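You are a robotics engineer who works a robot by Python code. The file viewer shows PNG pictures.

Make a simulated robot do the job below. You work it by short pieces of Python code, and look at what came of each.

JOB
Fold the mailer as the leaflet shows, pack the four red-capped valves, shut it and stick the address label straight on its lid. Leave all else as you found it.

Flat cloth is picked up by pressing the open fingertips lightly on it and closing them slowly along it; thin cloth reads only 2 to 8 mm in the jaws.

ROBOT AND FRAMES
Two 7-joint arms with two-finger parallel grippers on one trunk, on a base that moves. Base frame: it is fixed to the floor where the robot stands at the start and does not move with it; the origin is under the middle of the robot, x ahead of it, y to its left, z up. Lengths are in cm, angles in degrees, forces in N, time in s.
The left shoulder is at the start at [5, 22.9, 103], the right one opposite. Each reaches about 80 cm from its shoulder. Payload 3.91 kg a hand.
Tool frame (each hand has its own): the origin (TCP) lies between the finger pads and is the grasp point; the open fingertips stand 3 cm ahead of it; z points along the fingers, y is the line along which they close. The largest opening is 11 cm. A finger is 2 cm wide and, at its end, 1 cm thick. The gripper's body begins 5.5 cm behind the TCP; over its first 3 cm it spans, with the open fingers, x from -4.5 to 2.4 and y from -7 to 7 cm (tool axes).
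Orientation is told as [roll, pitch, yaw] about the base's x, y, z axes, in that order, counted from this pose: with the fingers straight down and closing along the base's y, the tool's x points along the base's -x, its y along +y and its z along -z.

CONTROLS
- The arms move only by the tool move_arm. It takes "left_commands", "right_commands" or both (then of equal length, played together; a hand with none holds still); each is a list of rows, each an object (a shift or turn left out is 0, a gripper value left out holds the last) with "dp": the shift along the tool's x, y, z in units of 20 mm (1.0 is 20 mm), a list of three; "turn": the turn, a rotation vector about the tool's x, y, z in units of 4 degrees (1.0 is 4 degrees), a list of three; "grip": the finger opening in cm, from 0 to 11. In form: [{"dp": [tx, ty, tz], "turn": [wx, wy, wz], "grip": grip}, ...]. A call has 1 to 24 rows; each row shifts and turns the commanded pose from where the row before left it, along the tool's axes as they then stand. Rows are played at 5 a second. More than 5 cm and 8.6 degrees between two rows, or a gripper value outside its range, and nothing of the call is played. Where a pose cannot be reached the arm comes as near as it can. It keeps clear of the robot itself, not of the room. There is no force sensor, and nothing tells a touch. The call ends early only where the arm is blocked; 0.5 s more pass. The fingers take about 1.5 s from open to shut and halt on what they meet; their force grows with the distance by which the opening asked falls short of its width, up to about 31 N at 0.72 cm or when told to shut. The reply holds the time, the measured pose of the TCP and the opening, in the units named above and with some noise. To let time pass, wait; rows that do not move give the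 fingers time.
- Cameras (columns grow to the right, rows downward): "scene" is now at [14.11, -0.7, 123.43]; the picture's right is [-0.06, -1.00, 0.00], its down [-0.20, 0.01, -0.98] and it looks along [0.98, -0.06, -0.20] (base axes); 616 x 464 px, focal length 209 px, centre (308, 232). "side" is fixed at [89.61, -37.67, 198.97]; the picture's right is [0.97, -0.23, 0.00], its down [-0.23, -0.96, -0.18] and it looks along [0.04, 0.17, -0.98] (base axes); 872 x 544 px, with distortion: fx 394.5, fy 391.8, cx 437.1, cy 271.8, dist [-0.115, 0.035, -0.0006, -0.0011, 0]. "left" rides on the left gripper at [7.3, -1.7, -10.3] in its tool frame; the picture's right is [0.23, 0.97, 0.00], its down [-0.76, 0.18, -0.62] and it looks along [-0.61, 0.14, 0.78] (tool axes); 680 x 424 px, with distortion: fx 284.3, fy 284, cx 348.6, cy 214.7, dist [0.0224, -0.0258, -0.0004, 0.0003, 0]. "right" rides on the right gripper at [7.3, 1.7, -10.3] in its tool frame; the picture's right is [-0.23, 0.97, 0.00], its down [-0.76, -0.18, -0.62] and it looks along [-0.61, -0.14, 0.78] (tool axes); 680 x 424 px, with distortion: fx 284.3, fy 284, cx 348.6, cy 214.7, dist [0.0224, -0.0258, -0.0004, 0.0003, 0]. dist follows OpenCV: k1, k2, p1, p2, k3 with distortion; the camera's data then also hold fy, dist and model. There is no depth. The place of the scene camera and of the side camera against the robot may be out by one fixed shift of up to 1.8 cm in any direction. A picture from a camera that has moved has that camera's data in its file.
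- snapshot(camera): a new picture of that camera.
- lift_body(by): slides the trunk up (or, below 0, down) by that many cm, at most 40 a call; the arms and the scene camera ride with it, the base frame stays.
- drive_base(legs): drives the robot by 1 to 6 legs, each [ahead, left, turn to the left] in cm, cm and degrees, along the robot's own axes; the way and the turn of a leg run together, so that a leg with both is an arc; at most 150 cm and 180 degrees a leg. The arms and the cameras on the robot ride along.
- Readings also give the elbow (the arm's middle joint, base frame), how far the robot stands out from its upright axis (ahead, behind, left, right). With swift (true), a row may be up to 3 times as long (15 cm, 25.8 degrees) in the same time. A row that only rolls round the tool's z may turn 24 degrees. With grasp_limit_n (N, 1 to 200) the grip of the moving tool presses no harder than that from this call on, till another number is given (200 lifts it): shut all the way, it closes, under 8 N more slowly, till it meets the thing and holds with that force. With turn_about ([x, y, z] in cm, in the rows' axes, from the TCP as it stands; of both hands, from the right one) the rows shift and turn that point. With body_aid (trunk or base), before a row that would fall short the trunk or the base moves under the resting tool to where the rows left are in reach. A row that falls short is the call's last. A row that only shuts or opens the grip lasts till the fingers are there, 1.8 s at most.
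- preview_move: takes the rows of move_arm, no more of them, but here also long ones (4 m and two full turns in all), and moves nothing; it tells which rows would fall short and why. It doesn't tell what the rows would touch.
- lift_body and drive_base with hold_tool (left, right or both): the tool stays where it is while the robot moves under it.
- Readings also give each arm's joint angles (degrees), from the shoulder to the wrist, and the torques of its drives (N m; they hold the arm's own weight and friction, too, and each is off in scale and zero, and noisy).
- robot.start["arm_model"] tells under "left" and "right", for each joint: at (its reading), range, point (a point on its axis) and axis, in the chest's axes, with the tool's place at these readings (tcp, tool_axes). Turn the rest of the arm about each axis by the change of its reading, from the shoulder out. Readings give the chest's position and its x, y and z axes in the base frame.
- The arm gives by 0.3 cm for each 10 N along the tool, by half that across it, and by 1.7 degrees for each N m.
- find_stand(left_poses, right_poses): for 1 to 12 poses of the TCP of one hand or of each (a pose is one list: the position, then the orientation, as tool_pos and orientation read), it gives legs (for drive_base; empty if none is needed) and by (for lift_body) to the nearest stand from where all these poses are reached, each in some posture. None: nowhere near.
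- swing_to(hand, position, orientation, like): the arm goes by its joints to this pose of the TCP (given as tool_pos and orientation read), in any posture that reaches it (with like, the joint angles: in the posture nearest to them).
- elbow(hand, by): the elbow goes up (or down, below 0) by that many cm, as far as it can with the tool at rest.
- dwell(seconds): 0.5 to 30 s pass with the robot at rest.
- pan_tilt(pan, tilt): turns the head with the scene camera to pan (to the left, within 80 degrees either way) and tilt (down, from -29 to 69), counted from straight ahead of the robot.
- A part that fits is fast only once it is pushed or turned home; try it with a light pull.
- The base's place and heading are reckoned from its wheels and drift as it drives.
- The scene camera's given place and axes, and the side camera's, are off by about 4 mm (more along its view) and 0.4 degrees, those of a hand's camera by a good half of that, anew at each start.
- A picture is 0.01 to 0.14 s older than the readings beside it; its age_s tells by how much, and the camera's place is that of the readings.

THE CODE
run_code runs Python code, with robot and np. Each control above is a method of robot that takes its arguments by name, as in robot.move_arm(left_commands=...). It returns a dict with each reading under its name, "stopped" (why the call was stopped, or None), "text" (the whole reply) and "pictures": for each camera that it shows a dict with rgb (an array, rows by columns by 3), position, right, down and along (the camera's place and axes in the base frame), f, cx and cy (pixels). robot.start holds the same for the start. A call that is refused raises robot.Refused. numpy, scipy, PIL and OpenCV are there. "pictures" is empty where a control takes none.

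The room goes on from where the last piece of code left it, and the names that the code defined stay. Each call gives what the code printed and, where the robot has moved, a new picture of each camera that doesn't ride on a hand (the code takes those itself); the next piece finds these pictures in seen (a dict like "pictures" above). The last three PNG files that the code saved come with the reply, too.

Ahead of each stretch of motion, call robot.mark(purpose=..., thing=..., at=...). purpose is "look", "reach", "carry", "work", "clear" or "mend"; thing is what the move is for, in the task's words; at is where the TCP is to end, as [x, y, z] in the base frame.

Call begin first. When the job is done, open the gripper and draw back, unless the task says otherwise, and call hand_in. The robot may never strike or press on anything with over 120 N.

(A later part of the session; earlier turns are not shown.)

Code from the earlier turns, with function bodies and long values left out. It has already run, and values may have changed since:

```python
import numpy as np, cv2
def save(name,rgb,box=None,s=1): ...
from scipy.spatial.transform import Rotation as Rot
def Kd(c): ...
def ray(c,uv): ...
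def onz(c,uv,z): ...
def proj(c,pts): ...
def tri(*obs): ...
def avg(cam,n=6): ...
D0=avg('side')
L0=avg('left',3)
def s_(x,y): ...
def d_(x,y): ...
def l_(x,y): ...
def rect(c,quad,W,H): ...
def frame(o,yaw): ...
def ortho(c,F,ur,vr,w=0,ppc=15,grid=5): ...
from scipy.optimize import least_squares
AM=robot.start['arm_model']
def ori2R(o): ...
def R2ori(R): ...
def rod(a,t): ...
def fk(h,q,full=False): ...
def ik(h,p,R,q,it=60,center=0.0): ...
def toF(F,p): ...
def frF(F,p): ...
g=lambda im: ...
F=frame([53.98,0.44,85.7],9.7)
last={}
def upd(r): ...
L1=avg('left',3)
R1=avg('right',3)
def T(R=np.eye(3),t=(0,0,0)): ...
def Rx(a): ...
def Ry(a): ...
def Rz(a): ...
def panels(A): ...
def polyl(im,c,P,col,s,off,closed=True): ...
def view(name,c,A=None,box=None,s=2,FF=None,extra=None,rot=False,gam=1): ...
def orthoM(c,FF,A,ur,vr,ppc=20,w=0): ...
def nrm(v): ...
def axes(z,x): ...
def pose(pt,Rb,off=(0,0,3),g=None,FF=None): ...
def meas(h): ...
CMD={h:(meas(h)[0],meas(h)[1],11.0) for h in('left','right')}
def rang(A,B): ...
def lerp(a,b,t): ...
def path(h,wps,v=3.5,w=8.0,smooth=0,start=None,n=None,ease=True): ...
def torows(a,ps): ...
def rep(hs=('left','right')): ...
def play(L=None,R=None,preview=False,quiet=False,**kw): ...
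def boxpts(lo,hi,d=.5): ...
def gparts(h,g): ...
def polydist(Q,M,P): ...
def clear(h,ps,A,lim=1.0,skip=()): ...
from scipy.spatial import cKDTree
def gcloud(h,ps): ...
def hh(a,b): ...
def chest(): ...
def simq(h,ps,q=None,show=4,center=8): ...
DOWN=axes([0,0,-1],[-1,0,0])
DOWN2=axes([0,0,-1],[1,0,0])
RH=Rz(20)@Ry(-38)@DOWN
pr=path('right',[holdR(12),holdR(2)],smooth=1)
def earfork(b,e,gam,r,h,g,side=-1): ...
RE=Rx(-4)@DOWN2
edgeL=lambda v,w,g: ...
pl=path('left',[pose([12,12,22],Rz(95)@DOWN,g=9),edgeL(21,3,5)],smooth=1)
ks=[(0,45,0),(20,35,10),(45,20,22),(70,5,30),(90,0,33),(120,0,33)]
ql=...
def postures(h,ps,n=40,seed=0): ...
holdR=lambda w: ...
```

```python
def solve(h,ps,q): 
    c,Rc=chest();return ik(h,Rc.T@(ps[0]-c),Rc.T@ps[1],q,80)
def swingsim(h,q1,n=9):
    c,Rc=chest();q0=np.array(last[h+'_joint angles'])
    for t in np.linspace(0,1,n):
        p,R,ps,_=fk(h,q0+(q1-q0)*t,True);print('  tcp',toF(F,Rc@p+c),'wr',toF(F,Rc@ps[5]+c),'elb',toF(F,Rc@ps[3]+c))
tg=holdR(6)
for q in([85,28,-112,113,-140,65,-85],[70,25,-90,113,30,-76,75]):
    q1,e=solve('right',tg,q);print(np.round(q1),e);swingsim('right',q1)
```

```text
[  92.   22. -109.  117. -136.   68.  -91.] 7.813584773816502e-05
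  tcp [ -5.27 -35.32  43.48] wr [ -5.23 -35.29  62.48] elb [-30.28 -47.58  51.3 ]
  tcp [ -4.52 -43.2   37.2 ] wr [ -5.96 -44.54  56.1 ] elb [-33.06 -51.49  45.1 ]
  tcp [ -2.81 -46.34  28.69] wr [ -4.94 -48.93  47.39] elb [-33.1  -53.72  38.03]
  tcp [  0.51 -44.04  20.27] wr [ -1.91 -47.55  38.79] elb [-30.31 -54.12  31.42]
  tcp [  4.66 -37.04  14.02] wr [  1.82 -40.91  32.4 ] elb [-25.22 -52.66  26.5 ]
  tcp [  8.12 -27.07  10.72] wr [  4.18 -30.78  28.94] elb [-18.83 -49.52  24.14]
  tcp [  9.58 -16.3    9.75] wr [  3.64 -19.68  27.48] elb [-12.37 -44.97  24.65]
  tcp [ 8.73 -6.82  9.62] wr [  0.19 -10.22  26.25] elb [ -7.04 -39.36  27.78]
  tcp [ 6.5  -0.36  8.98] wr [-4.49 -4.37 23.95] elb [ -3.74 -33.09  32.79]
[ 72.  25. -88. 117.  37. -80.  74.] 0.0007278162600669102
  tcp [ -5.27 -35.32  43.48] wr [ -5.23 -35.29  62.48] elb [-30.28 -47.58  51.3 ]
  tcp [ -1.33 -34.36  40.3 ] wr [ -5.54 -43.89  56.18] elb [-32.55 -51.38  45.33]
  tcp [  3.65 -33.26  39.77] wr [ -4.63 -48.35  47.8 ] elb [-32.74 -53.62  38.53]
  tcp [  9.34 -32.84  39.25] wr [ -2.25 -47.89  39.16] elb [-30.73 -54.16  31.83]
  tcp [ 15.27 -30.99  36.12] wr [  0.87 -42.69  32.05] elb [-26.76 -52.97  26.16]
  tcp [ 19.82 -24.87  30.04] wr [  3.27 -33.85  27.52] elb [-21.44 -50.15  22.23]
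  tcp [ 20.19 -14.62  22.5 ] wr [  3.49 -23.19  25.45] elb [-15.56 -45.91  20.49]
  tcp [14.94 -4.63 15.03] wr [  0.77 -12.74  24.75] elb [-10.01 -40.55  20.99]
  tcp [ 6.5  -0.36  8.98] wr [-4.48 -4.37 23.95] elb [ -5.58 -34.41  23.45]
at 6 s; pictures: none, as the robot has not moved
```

```python
tg=pose([4,-14,24],Rz(15)@Ry(-28)@DOWN,(1,0,3),11)
q1,e=solve('right',tg,[105,28,-112,113,-110,75,-95]);print(np.round(q1),e);swingsim('right',q1)
simq('right',path('right',[holdR(2)],start=tg),q1,2)
```

```text
[ 122.   49. -101.  126.  -90.   76. -116.] 0.0068282380545052115
  tcp [ -5.27 -35.32  43.48] wr [ -5.23 -35.29  62.48] elb [-30.28 -47.58  51.3 ]
  tcp [ -6.25 -40.89  40.27] wr [ -8.1  -42.63  59.1 ] elb [-34.26 -50.7   46.66]
  tcp [ -5.77 -43.12  35.66] wr [ -9.05 -46.81  54.01] elb [-35.5  -52.89  41.09]
  tcp [ -3.54 -41.67  31.25] wr [ -7.72 -47.14  48.96] elb [-33.92 -54.03  35.93]
  tcp [ -0.39 -37.01  28.33] wr [ -5.03 -43.73  45.49] elb [-30.04 -54.1   32.41]
  tcp [  2.35 -30.33  27.23] wr [ -2.59 -37.46  44.13] elb [-24.88 -53.12  31.42]
  tcp [  3.74 -23.23  27.24] wr [ -1.76 -29.74  44.22] elb [-19.75 -51.19  33.25]
  tcp [  3.83 -17.38  27.36] wr [ -2.87 -22.24  44.46] elb [-15.9  -48.45  37.61]
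  tcp [  3.49 -14.14  27.12] wr [ -5.14 -16.45  43.89] elb [-14.32 -45.08  43.7 ]
  1 [ 111.   44.  -98.  128. -102.   75. -109.] e 0.0 elb [-11.07 -43.39  40.56]
  3 [ 102.   37. -101.  127. -117.   72. -101.] e 0.0 elb [ -7.77 -40.4   37.14]
  5 [  93.   30. -105.  122. -131.   71.  -96.] e 0.0 elb [ -5.33 -36.93  33.12]
  7 [  86.   24. -108.  116. -141.   69.  -92.] e 0.0 elb [ -4.11 -33.79  29.46]
  8 [  84.   22. -108.  114. -143.   68.  -92.] e 0.0 elb [ -3.96 -33.13  28.7 ]
at 6 s; pictures: none, as the robot has not moved
```

```python
def mark(purpose,thing,ps): robot.mark(purpose=purpose,thing=thing,at=[float(x) for x in ps[0]])
def swing(h,ps,q=None):
    kw={} if q is None else dict(like=[float(x) for x in q])
    r=upd(robot.swing_to(hand=h,position=[float(x) for x in ps[0]],orientation=[float(x) for x in R2ori(ps[1])],**kw))
    CMD[h]=(ps[0],ps[1],CMD[h][2]);rep([h]);return r
mark('reach','mailer',holdR(1.2))
swing('right',tg,q1)
pl=path('left',[pose([13,14,20],Rz(95)@DOWN,g=9),edgeL(21,1.5,7)],smooth=1,w=8.4)
pr=path('right',[holdR(1.2)],n=len(pl))
print(min(hh(a,b) for a,b in zip(pl,pr)))
play(pl,pr)
L=avg('left',3);R=avg('right',3)
view('a.png',L,{},s=2);view('b.png',R,{},s=2)
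```

```text
right tip [  5.01 -13.85  24.51] err [ 0.16 -0.08  0.04] rot [ 0.26  0.07 -0.16] gap 10.98 /11.00 q [ 119.   49.  -98.  126.  -91.   78. -116.] tq [ 9.44 -0.95  4.97 -2.99 -0.26 -0.15  0.01]
9.7
t 15.3 rows 23 chest z 118.17
left tip [19.93 17.53  1.66] err [ 0.13  0.02 -0.09] rot [0.1 0.1 0.4] gap 6.99 /7.00 q [  95.   24. -119.   63.  -70.   66.   34.] tq [16.43 -0.35  5.33 -2.4   0.3   0.04  0.05]
right tip [8.2  0.28 1.92] err [-0.04  0.02  0.1 ] rot [ 0.  -0.  -0.1] gap 10.98 /11.00 q [  88.   20. -114.  114. -144.   65.  -86.] tq [12.18 -0.2   5.13  0.43 -0.47  0.08  0.03]
at 15 s; pictures: scene, side, a.png, b.png
```

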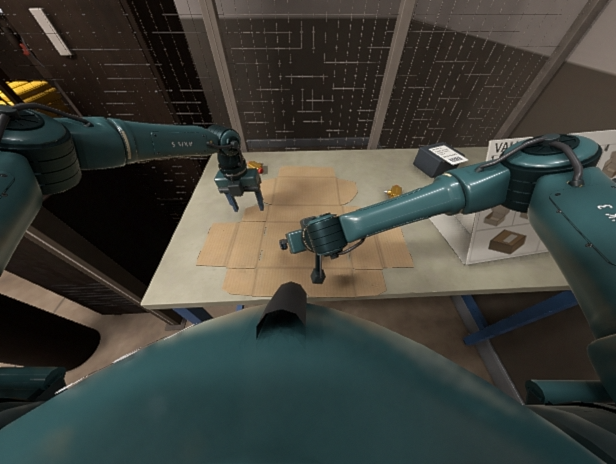

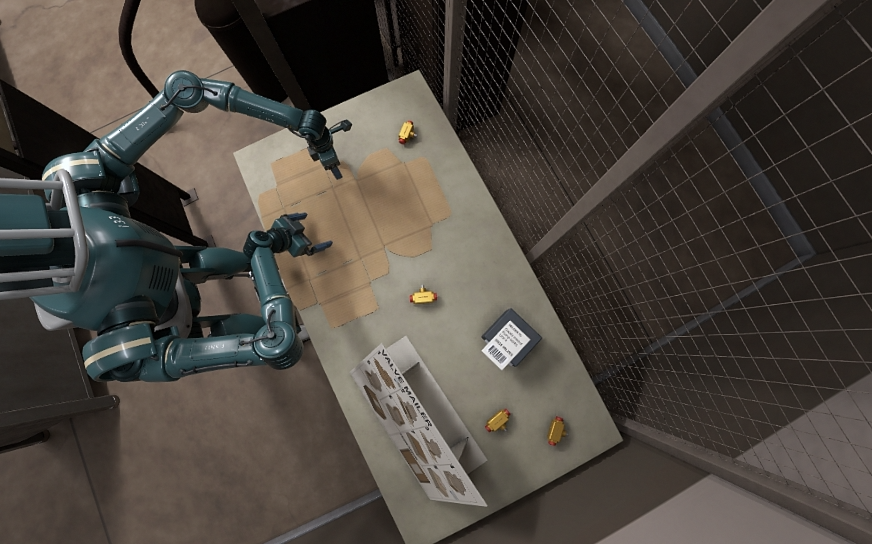

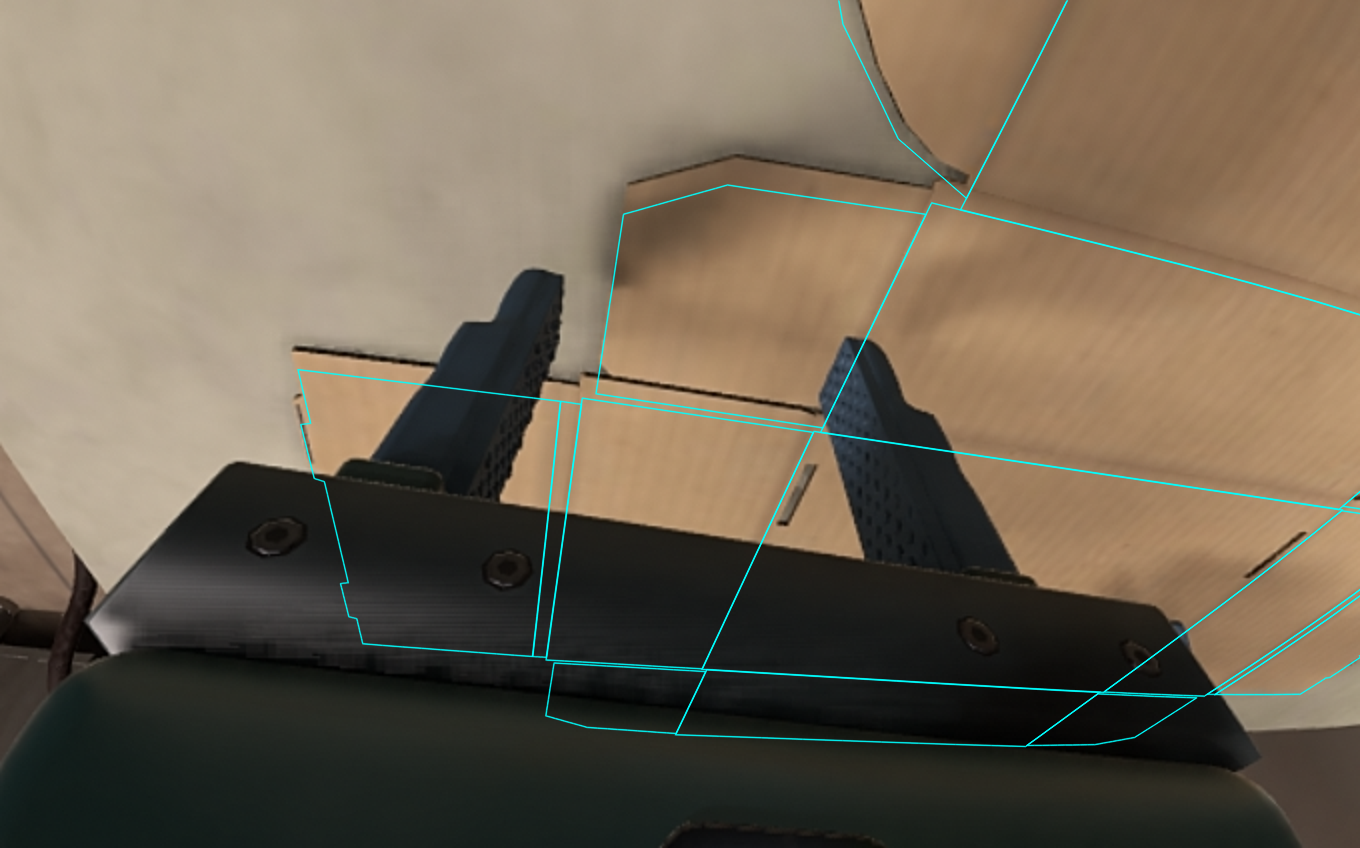

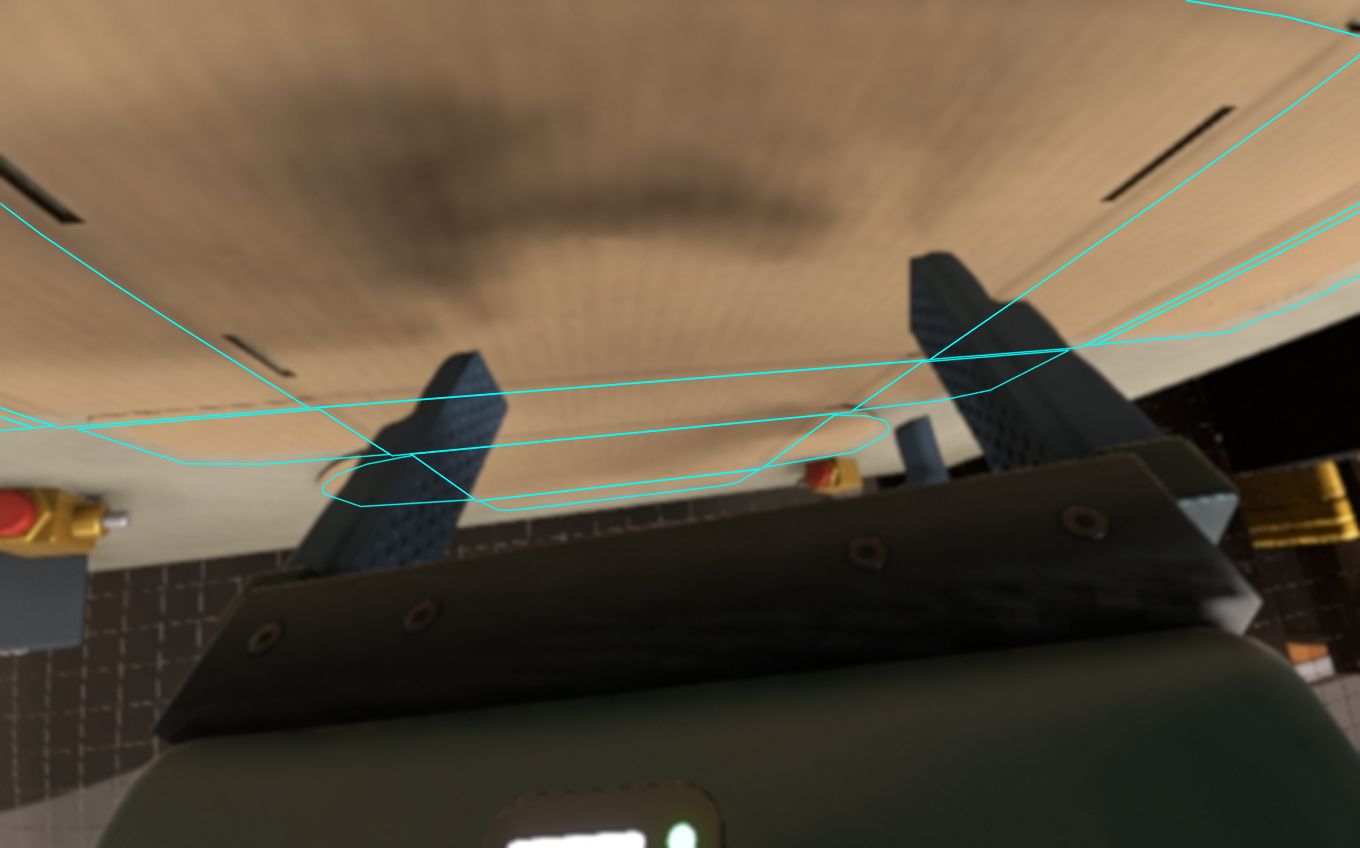

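```python
def wrench(h,tq0):
    c,Rc=chest();pp,RR,ps,ax=fk(h,last[h+'_joint angles'],True)
    J=np.r_[np.cross(ax,(pp+3*RR[:,2]-ps)/100).T]
    dt=np.array(last[h+'_joint torques'])-tq0
    sg=np.array([.25,.25,.15,.15,.05,.05,.03])
    f=np.linalg.lstsq(J.T/sg[:,None],dt/sg,rcond=None)[0]
    return (Rc@f)@F[1]   # force that the hand exerts, box axes
def tq(h): return np.array(last[h+'_joint torques'])
La,Ra=L,R
mark('work','mailer',holdR(-.6))
play(None,path('right',[holdR(0.3)]));t0=tq('right')
for w in(-0.2,-0.5):
    play(None,path('right',[holdR(w)]),quiet=True);rep(['right']);f=wrench('right',t0);print(w,f)
    if f[2]<-10:break
R=avg('right',3);view('b.png',R,{},s=2)
```

```text
t 15.9 rows 1 chest z 118.17
left tip [19.93 17.54  1.69] err [ 0.13  0.02 -0.06] rot [0.2 0.1 0.1] gap 6.99 /7.00 q [  95.   24. -119.   63.  -70.   66.   34.] tq [16.1  -0.92  5.11 -2.85  0.34  0.09 -0.01]
right tip [8.25 0.26 0.84] err [ 0.01 -0.01 -0.08] rot [ 0.   0.  -0.1] gap 10.98 /11.00 q [  87.   20. -115.  113. -145.   64.  -86.] tq [12.42 -0.39  5.01  0.34 -0.54  0.03  0.09]
right tip [8.2  0.22 0.49] err [-0.04 -0.04  0.07] rot [ 0.   0.  -0.1] gap 10.98 /11.00 q [  86.   20. -115.  112. -146.   64.  -86.] tq [12.4  -0.28  5.07  0.42 -0.55  0.01  0.08]
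-0.2 [-0.13  0.01  0.18]
right tip [8.25 0.31 0.19] err [0.   0.04 0.07] rot [ 0.   0.  -0.1] gap 10.98 /11.00 q [  86.   20. -115.  112. -146.   64.  -86.] tq [11.07 -0.25  4.24  0.28 -0.38 -0.06  0.07]
-0.5 [ 0.57  0.6  -2.76]
at 17 s; pictures: scene, side, b.png
```

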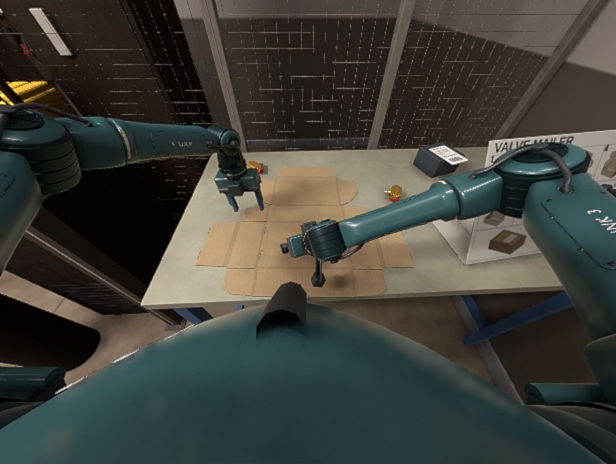

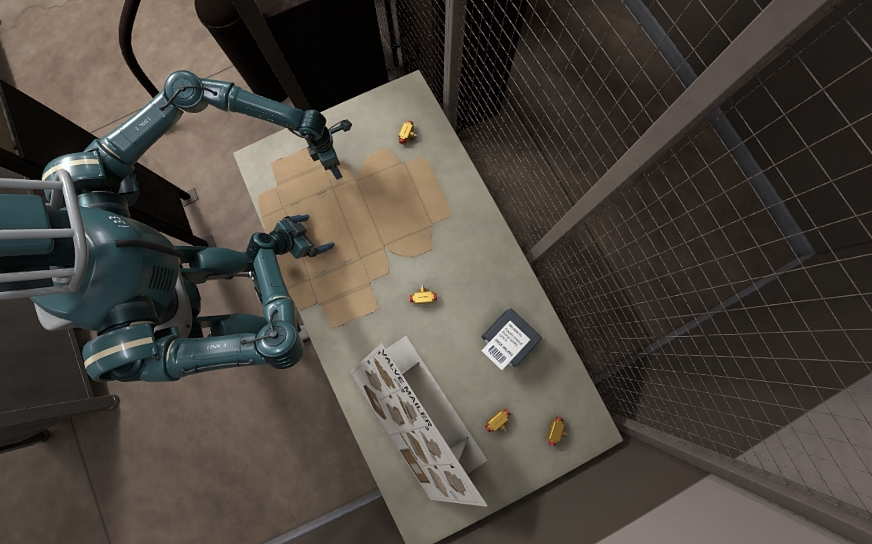

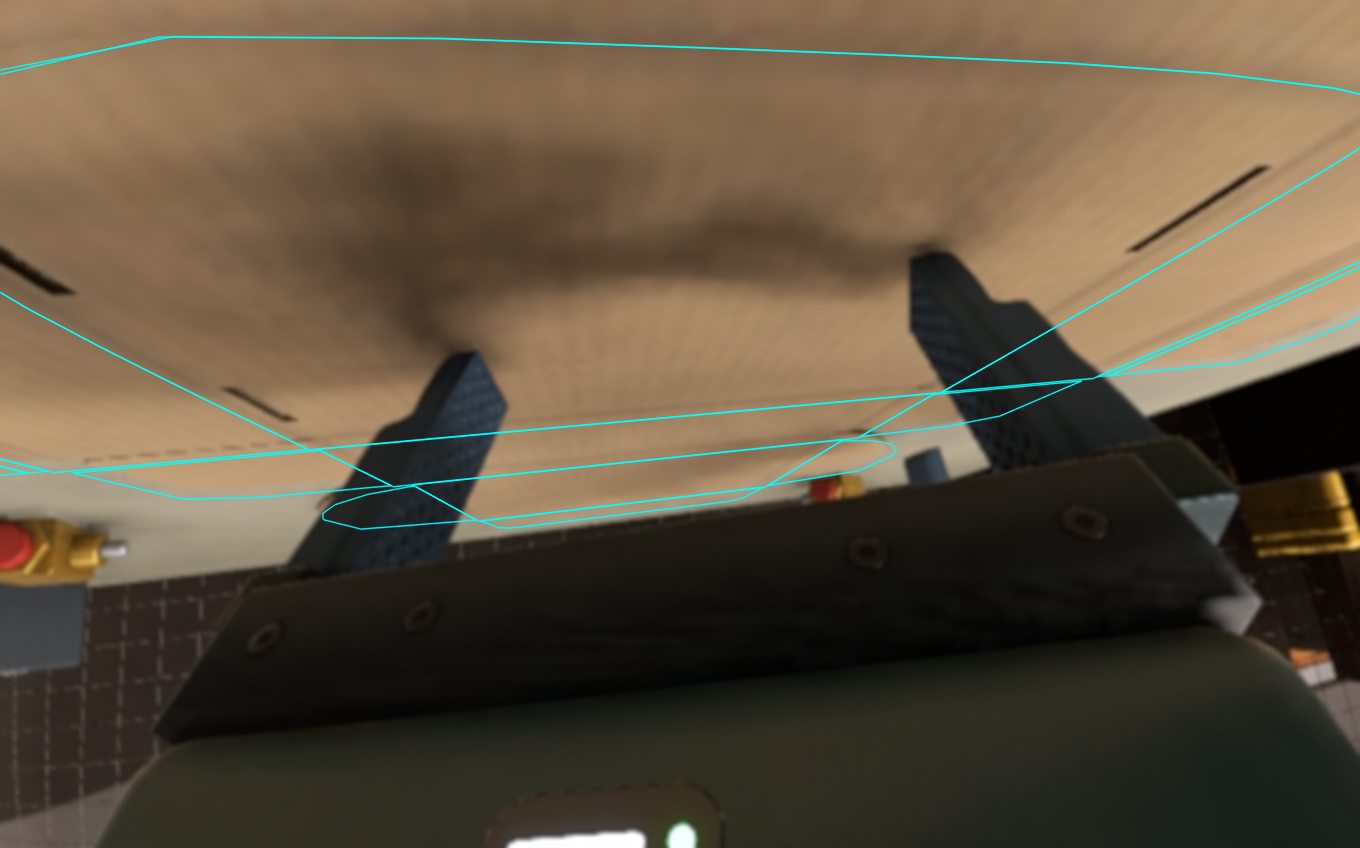

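```python
tR0=t0
play(path('left',[edgeL(20.7,-0.1,7)]),path('right',[holdR(-0.95)]));print('R force',wrench('right',tR0))
t0=tq('left')
mark('reach','mailer back ear',edgeL(20.7,-.6,7))
for w in(-0.4,-0.55,-0.7):
    play(path('left',[edgeL(20.7,w,7)]),None,quiet=True);rep(['left']);f=wrench('left',t0);print(w,f)
    if f[2]<-1.5:break
L=avg('left',3);R=avg('right',3);view('a.png',L,None,(200,40,480,260),s=5);view('b.png',R,None,(380,180,520,280),s=6)
```

```text
t 17.5 rows 1 chest z 118.2
left tip [19.91 17.1   0.2 ] err [ 0.12 -0.12  0.05] rot [0.2 0.1 0.1] gap 6.99 /7.00 q [  93.   23. -119.   62.  -70.   65.   34.] tq [16.35 -0.44  4.99 -2.85  0.28  0.08  0.07]
right tip [8.25 0.32 0.19] err [-0.02  0.03  0.5 ] rot [ 0.21 -0.56  0.1 ] gap 10.98 /11.00 q [  86.   20. -115.  112. -147.   64.  -85.] tq [ 7.45 -0.09  1.46  0.38  0.46 -0.48  0.08]
R force [  1.01   2.21 -11.49]
left tip [19.89 17.07 -0.22] err [ 0.09 -0.15 -0.07] rot [0.2 0.  0.2] gap 6.99 /7.00 q [  93.   23. -119.   62.  -70.   65.   34.] tq [15.61 -0.78  5.53 -3.07  0.23 -0.08  0.12]
-0.4 [ 0.8  -0.53 -0.69]
left tip [19.91 17.14 -0.32] err [ 0.11 -0.08 -0.02] rot [0.2 0.  0.1] gap 6.99 /7.00 q [  92.   23. -119.   62.  -70.   65.   34.] tq [16.12 -0.81  5.22 -3.27  0.29 -0.03  0.01]
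-0.55 [ 0.57 -0.3  -0.21]
left tip [19.87 17.09 -0.45] err [ 0.07 -0.13  0.  ] rot [0.2 0.  0.1] gap 6.99 /7.00 q [  92.   23. -119.   62.  -70.   65.   34.] tq [15.77 -1.12  4.61 -2.52  0.33  0.21  0.07]
-0.7 [-0.67 -0.16 -0.98]
at 19 s; pictures: scene, side, a.png, b.png
```

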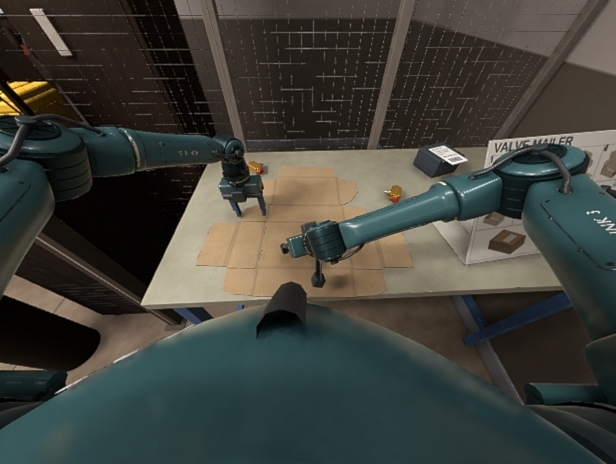

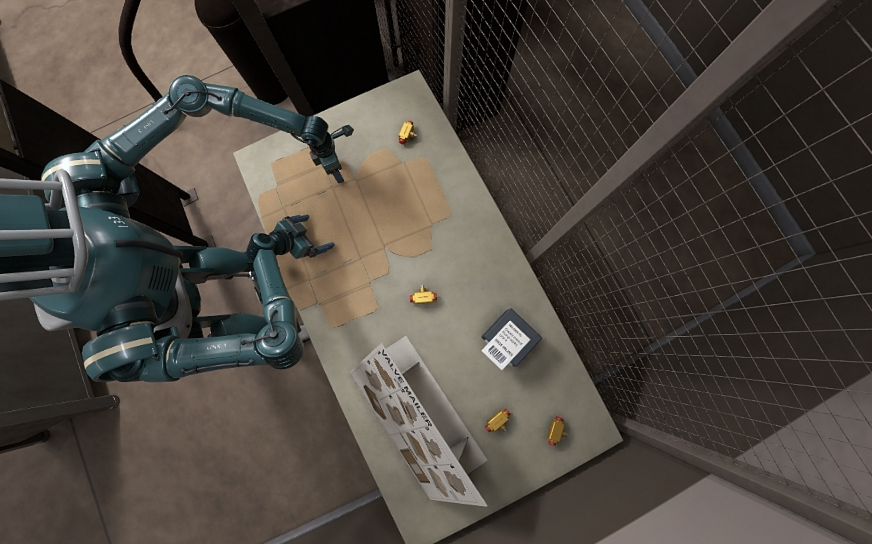

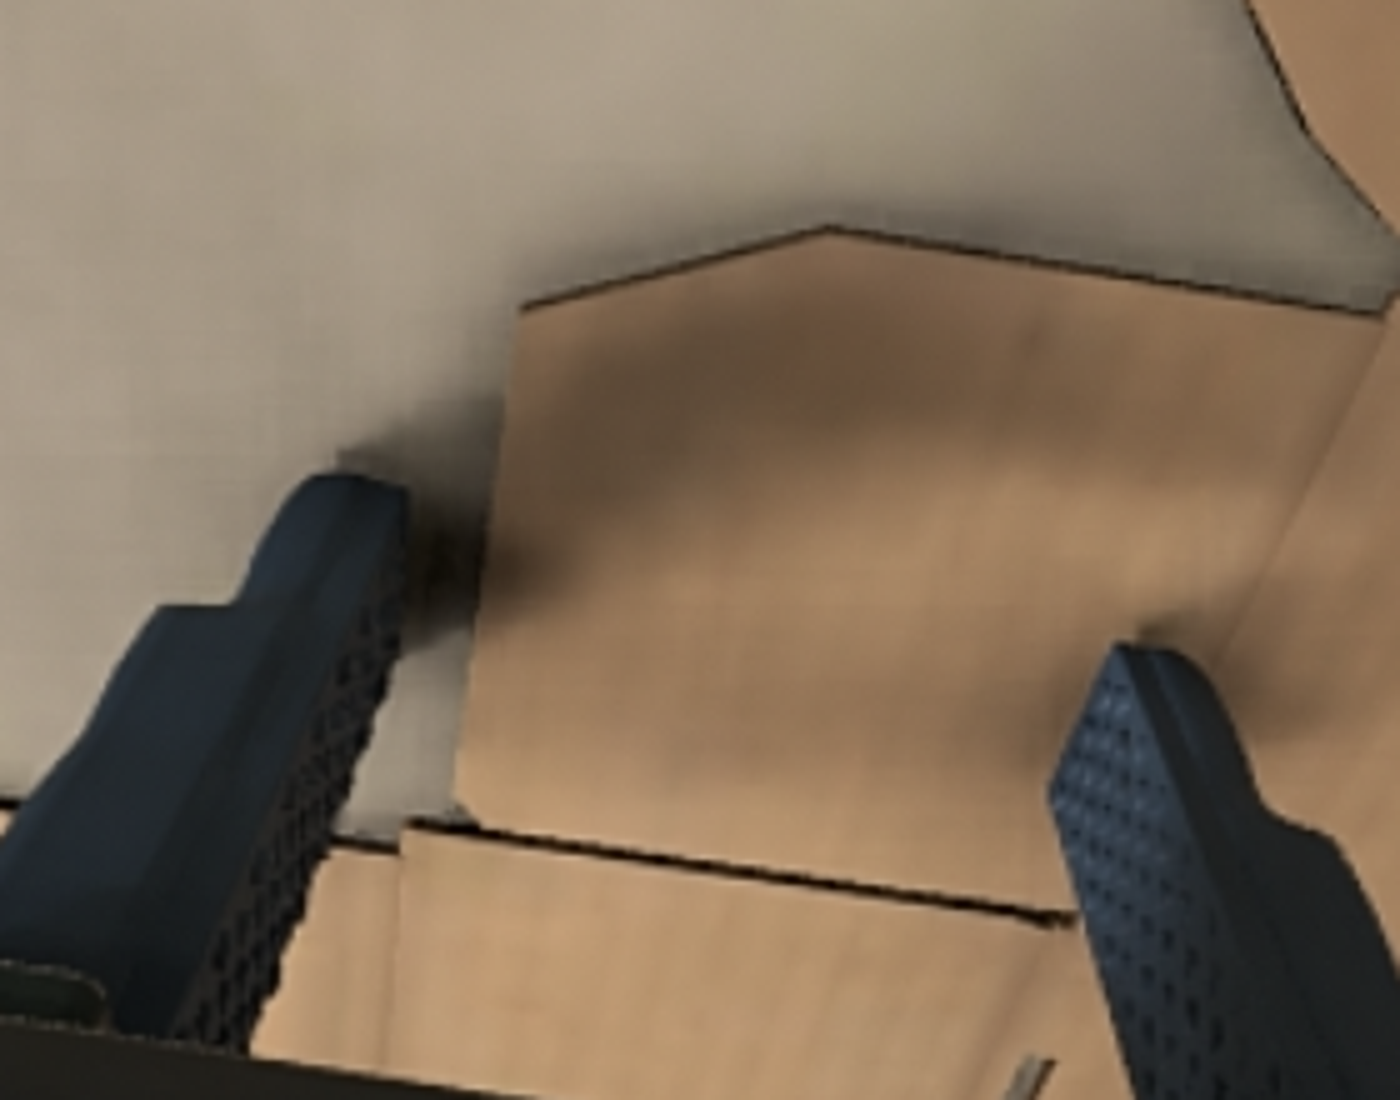

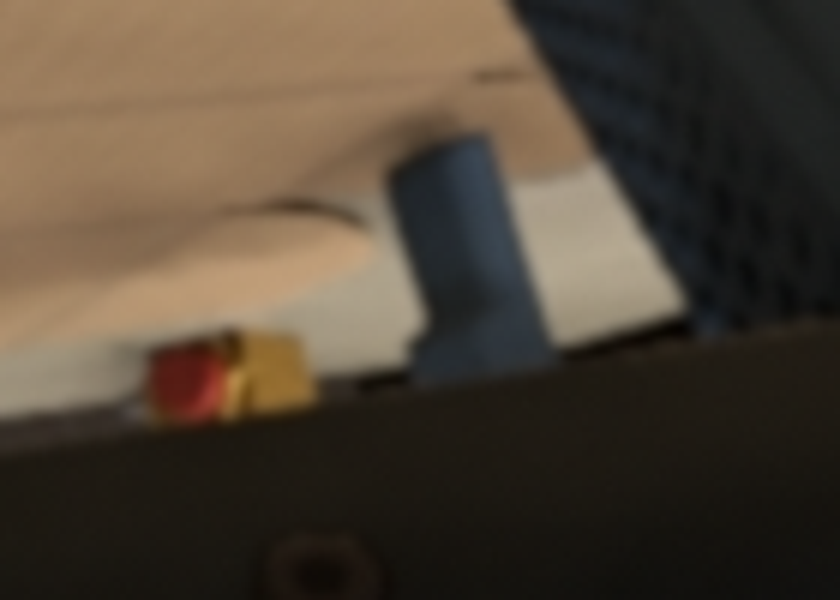

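```python
tL0=t0
play(path('left',[edgeL(20.7,-0.82,7)]),None,quiet=True);rep(['left']);print(wrench('left',tL0))
mark('work','mailer back ear',CMD['left'])
c=CMD['left']
play([(c[0],c[1],3.5)]*2,None,quiet=True,grasp_limit_n=5);rep();print(wrench('left',tL0))
L=avg('left',3);view('a.png',L,None,(200,40,480,260),s=5)
```

```text
left tip [19.88 17.08 -0.46] err [ 0.08 -0.14  0.11] rot [0.3 0.  0.2] gap 6.97 /7.00 q [  92.   22. -119.   61.  -70.   65.   34.] tq [13.63 -1.25  4.6  -3.32  0.16 -0.19  0.02]
[ 1.62 -0.67 -4.71]
left tip [19.82 17.61 -0.53] err [0.01 0.37 0.05] rot [ 0.7 -0.2  0.2] gap 4.56 /3.50 q [  92.   23. -119.   62.  -71.   65.   34.] tq [14.46 -4.63  7.12  0.03  1.59 -0.83  0.07]
right tip [8.25 0.31 0.19] err [-0.02  0.03  0.5 ] rot [ 0.21 -0.56  0.  ] gap 10.98 /11.00 q [  86.   20. -115.  112. -147.   64.  -85.] tq [ 7.9  -0.76  1.75  0.41  0.52 -0.59  0.04]
[-0.39 -8.34 -3.04]
at 26 s; pictures: scene, side, a.png
```

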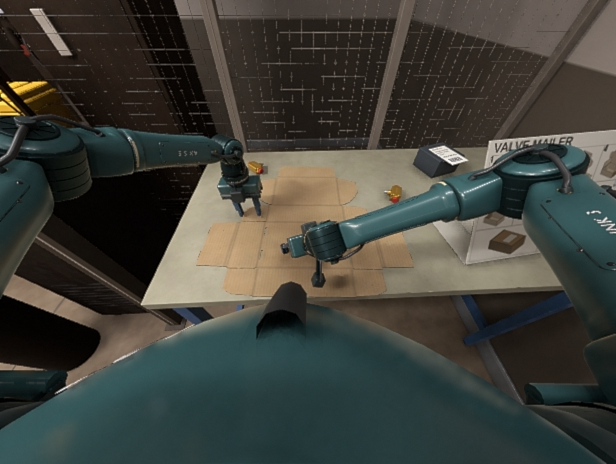

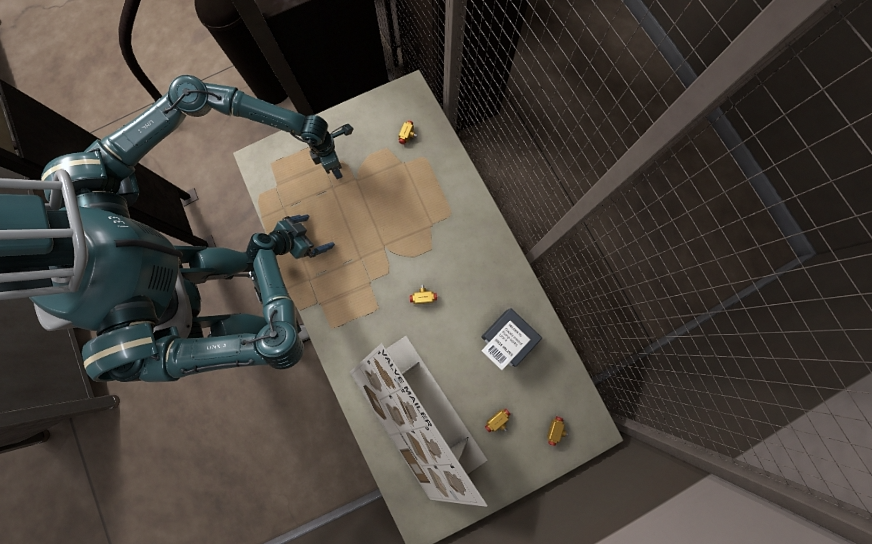

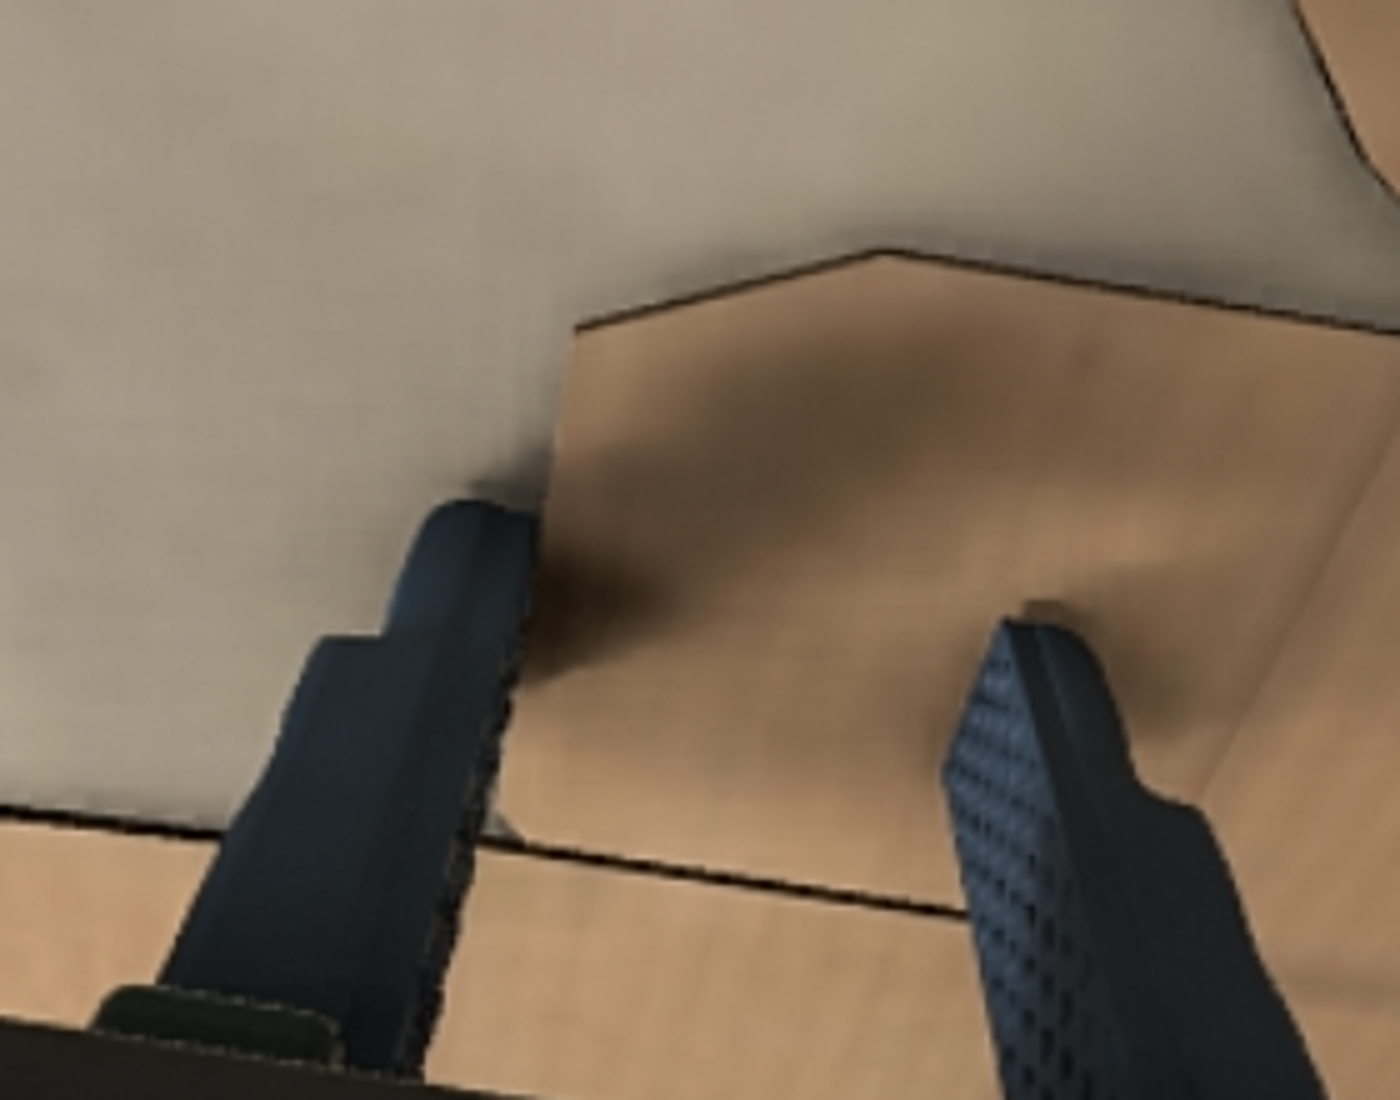

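```python
Z0=-0.5
def scoopL(th,tilt,inn=0.37,g=3.5,gg=4.56,dz=-0.3):
    a=np.radians(th)
    return pose([19.8,12.2+(7.7-inn)*np.cos(a),Z0+(7.7-inn)*np.sin(a)+dz],Rx(-tilt)@DOWN2,(0,-gg/2,3),g)
mark('work','mailer back ear',scoopL(15,12))
play(None,path('right',[holdR(-1.2)]),quiet=True)
play([scoopL(t,4+t*8/15) for t in(2,5,9,13,15)],None,grasp_limit_n=3.5);print(wrench('left',tL0),wrench('right',tR0))
L=avg('left',3);view('a.png',L,None,(140,0,540,300),s=3.5)
R=avg('right',3);view('b.png',R,None,(300,120,620,300),s=4)
```

```text
t 28.0 rows 5 chest z 118.18
left tip [19.88 17.5   1.5 ] err [ 0.05  0.41 -0.07] rot [ 0.8 -0.4  0.4] gap 4.55 /3.50 q [  92.   28. -115.   64.  -67.   64.   29.] tq [15.57 -3.78  7.31  0.49  1.59 -0.34  0.16]
right tip [8.25 0.3  0.18] err [-0.02  0.02  0.74] rot [ 0.17 -0.68 -0.16] gap 10.98 /11.00 q [  86.   20. -115.  112. -147.   64.  -85.] tq [ 6.6  -0.65  0.58  0.43  0.81 -0.79  0.02]
[-1.95 -7.46  0.01] [  1.08   3.45 -14.72]
at 30 s; pictures: scene, side, a.png, b.png
```

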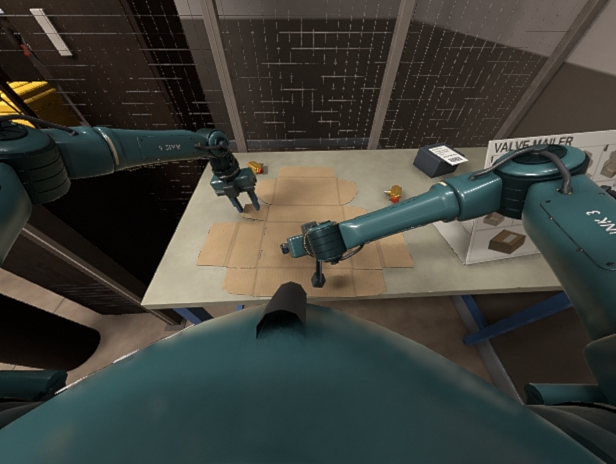

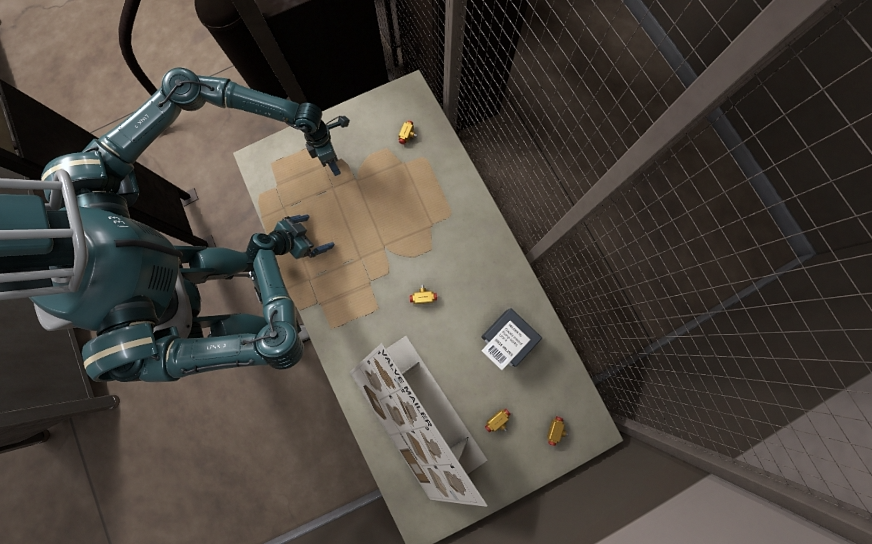

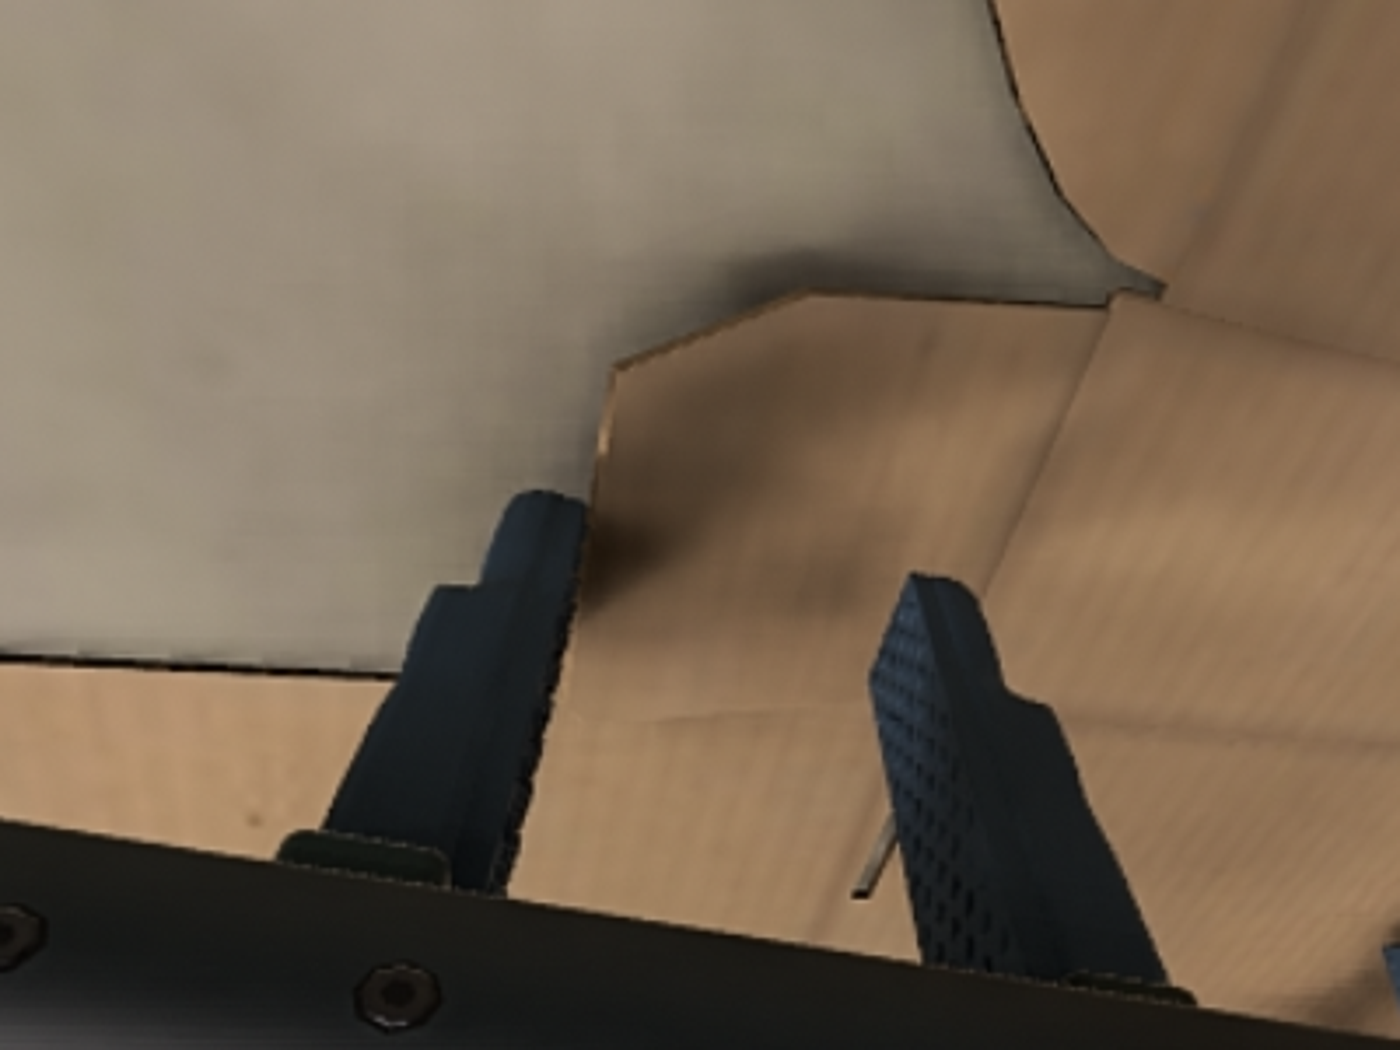

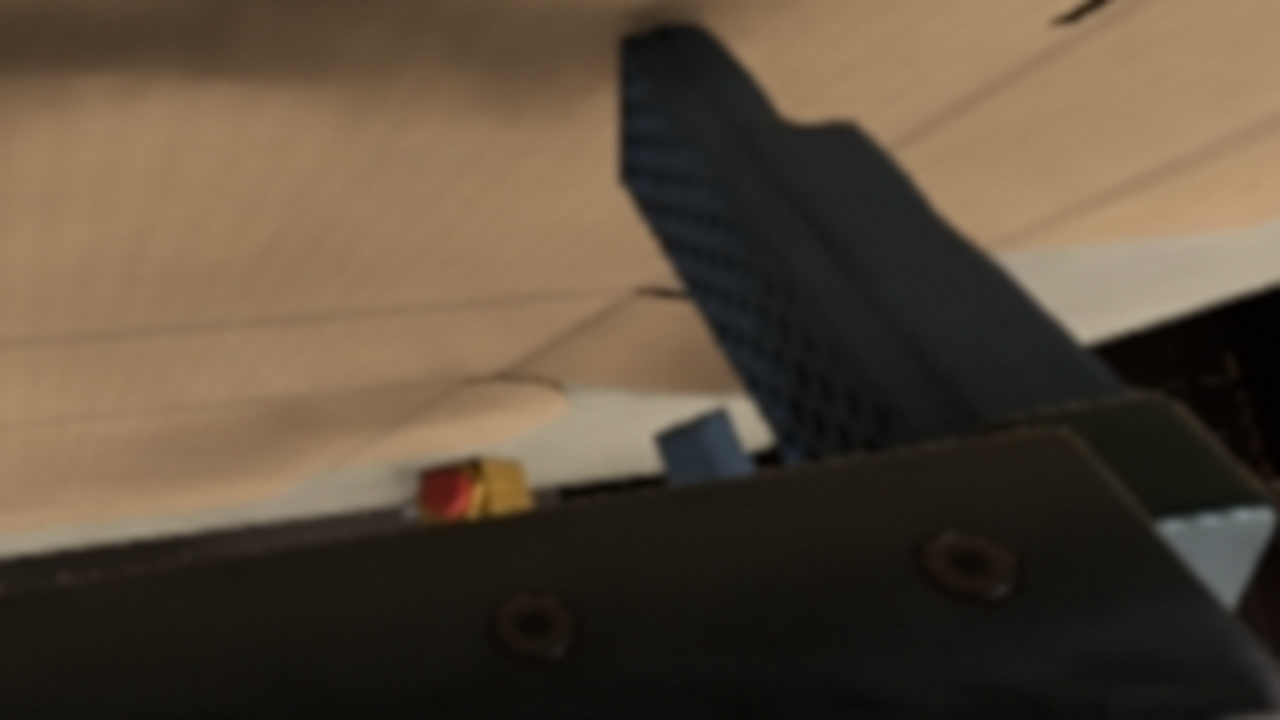

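```python
from scipy.ndimage import map_coordinates, gaussian_filter
def corr(c,x):
    B=np.stack([c['right'],c['down'],c['along']],1).astype(float);u,_,vt=np.linalg.svd(B);B=u@vt
    B2=B@Rot.from_rotvec(np.radians(x[3:6])).as_matrix();d=dict(c)
    d['position']=np.array(c['position'])+B@x[:3];d['right'],d['down'],d['along']=B2.T;return d
def chroma(c):
    f=c['rgb'].astype(float);return (f[...,0]-f[...,1])/(f.sum(2)+30), f
OUT=None
def outline(d):
    # flat outline segments (u0,v0,u1,v1), outward normal to the left of travel for v>0
    e=d['ear'];r=d['roll'];D=d['D']
    return [(-d['Hf'],2,-d['Hf'],12),(-5.5,e,-.8,e),(d['r0'],21.5,d['r1'],28),(1,r,2.2,r),(5.8,r,10.4,r),(14.1,r,15.2,r),(D-d['r1'],28,D-d['r0'],21.5),
      (D+.8,e,D+5.5,e),(D+d['e1'],17,D+d['e0'],12.8),(31.8,d['wing'],36.5,d['wing']),(d['end'],8.5,d['end'],0)]
def samples(d):
    P=[];N=[]
    for u0,v0,u1,v1 in outline(d):
        t=nrm([u1-u0,v1-v0]);n=np.array([-t[1],t[0]])
        for s in(1,-1):
            for k in np.linspace(0,1,6):
                P.append([u0+(u1-u0)*k,s*(v0+(v1-v0)*k),0]);N.append([n[0],s*n[1],0])
    return np.array(P),np.array(N)
def findedges(c,Pw,Nw,rng=1.2):
    ch,f=chroma(c);H,W=ch.shape;ts=np.linspace(-rng,rng,49);out=[]
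    for i,(p,n) in enumerate(zip(Pw,Nw)):
        q=p-c['position']
        if q@c['along']<.5*np.linalg.norm(q): continue
        uv=proj(c,p+ts[:,None]*n)
        if uv.min()<2 or uv[:,0].max()>W-3 or uv[:,1].max()>H-3 or np.linalg.norm(uv[0]-uv[-1])<4: continue
        s=map_coordinates(ch,uv[:,::-1].T,order=1);b=map_coordinates(f.sum(2),uv[:,::-1].T,order=1)
        a0,a1=s[:6].mean(),s[-6:].mean()
        if a0-a1<.035 or a1<-.012 or min(b[:6].mean(),b[-6:].mean())<250: continue
        k=(np.clip((s-a1)/(a0-a1),0,1)).sum()-.5
        out.append((i,proj(c,p+(ts[0]+k*(ts[1]-ts[0]))*n)[0]))
    return out
d0=dict(ear=19.9,roll=28.45,D=16.2,Hf=7.72,r0=.3,r1=.55,e0=7.55,e1=7.25,wing=18.3,end=47.05)
views=[('left',L1,0),('left',La,0),('right',R1,0),('right',Ra,0),('left',L0,1),('side',D0,0)]
keys=list(d0)
def unpack(x):
    FF=frame(x[:3],x[3]);cams=dict(left=x[4:10],right=x[10:16],side=x[16:22]);d=dict(zip(keys,x[25:]));F_=frame(x[:3]+np.r_[x[22:24],0],x[3]+x[24]);return FF,F_,cams,d
Bs=np.stack([D0['right'],D0['down'],D0['along']],1)
x0=np.r_[54.2,.4,85.25,9.7,np.zeros(12),Bs.T@[-.7,-.9,.8],0,0,0,0,0,0,[d0[k] for k in keys]];x=x0.copy()
sig=np.r_[2,2,.06,1,[.25]*3,[.25]*3,[.25]*3,[.25]*3,1,1,1,.4,.4,.4,.4,.4,.3,[.5]*len(keys)]
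for it in range(3):
    FF,F_,cams,d=unpack(x);P,N=samples(d);obs=[]
    for h,c,old in views:
        G=F_ if old else FF;obs.append(findedges(corr(c,cams[h]),frF(G,P),N@G[1].T))
    def res(x):
        FF,F_,cams,d=unpack(x);P,N=samples(d);r=[]
        for (h,c,old),ob in zip(views,obs):
            if not ob: continue
            G=F_ if old else FF;cc=corr(c,cams[h]);ii=[o[0] for o in ob];uv=np.array([o[1] for o in ob])
            Pw=frF(G,P[ii]);Nw=N[ii]@G[1].T;Pw[:,2]-=.15*(((cc['position']-Pw)*Nw).sum(1)>0)
            a=proj(cc,Pw);t=proj(cc,Pw+.1*np.cross([0,0,1],Nw))-a;t/=np.linalg.norm(t,axis=1)[:,None]
            r.append(((uv-a)[:,0]*t[:,1]-(uv-a)[:,1]*t[:,0])/.6)
        return np.r_[np.concatenate(r),(x-x0)/sig]
    s=least_squares(res,x,loss='soft_l1');x=s.x;print([len(o) for o in obs],np.median(np.abs(s.fun)))
FF,F_,CAL,d=unpack(x);print(x[:4],CAL,x[22:25],{k:round(v,2) for k,v in d.items()})
view('a.png',corr(La,CAL['left']),{},s=2,FF=FF);view('b.png',corr(Ra,CAL['right']),{},s=2,FF=FF)
```

```text
[82, 24, 66, 27, 60, 117] 0.2331120930283683
[82, 29, 67, 32, 59, 118] 0.20422556217999976
[82, 29, 66, 32, 59, 116] 0.2070234353183231
[54.34  0.39 85.28  9.76] {'left': array([ 0.04,  0.03,  0.28,  0.11, -0.06, -0.14]), 'right': array([ 0.34,  0.04,  0.02, -0.06,  0.04, -0.2 ]), 'side': array([-0.02,  1.33, -1.14,  0.21, -0.2 , -0.03])} [-0.12 -0.03 -0.08] {'ear': np.float64(20.0), 'roll': np.float64(28.67), 'D': np.float64(16.22), 'Hf': np.float64(7.72), 'r0': np.float64(0.28), 'r1': np.float64(0.54), 'e0': np.float64(7.63), 'e1': np.float64(7.25), 'wing': np.float64(18.32), 'end': np.float64(47.12)}
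at 30 s; pictures: a.png, b.png
```

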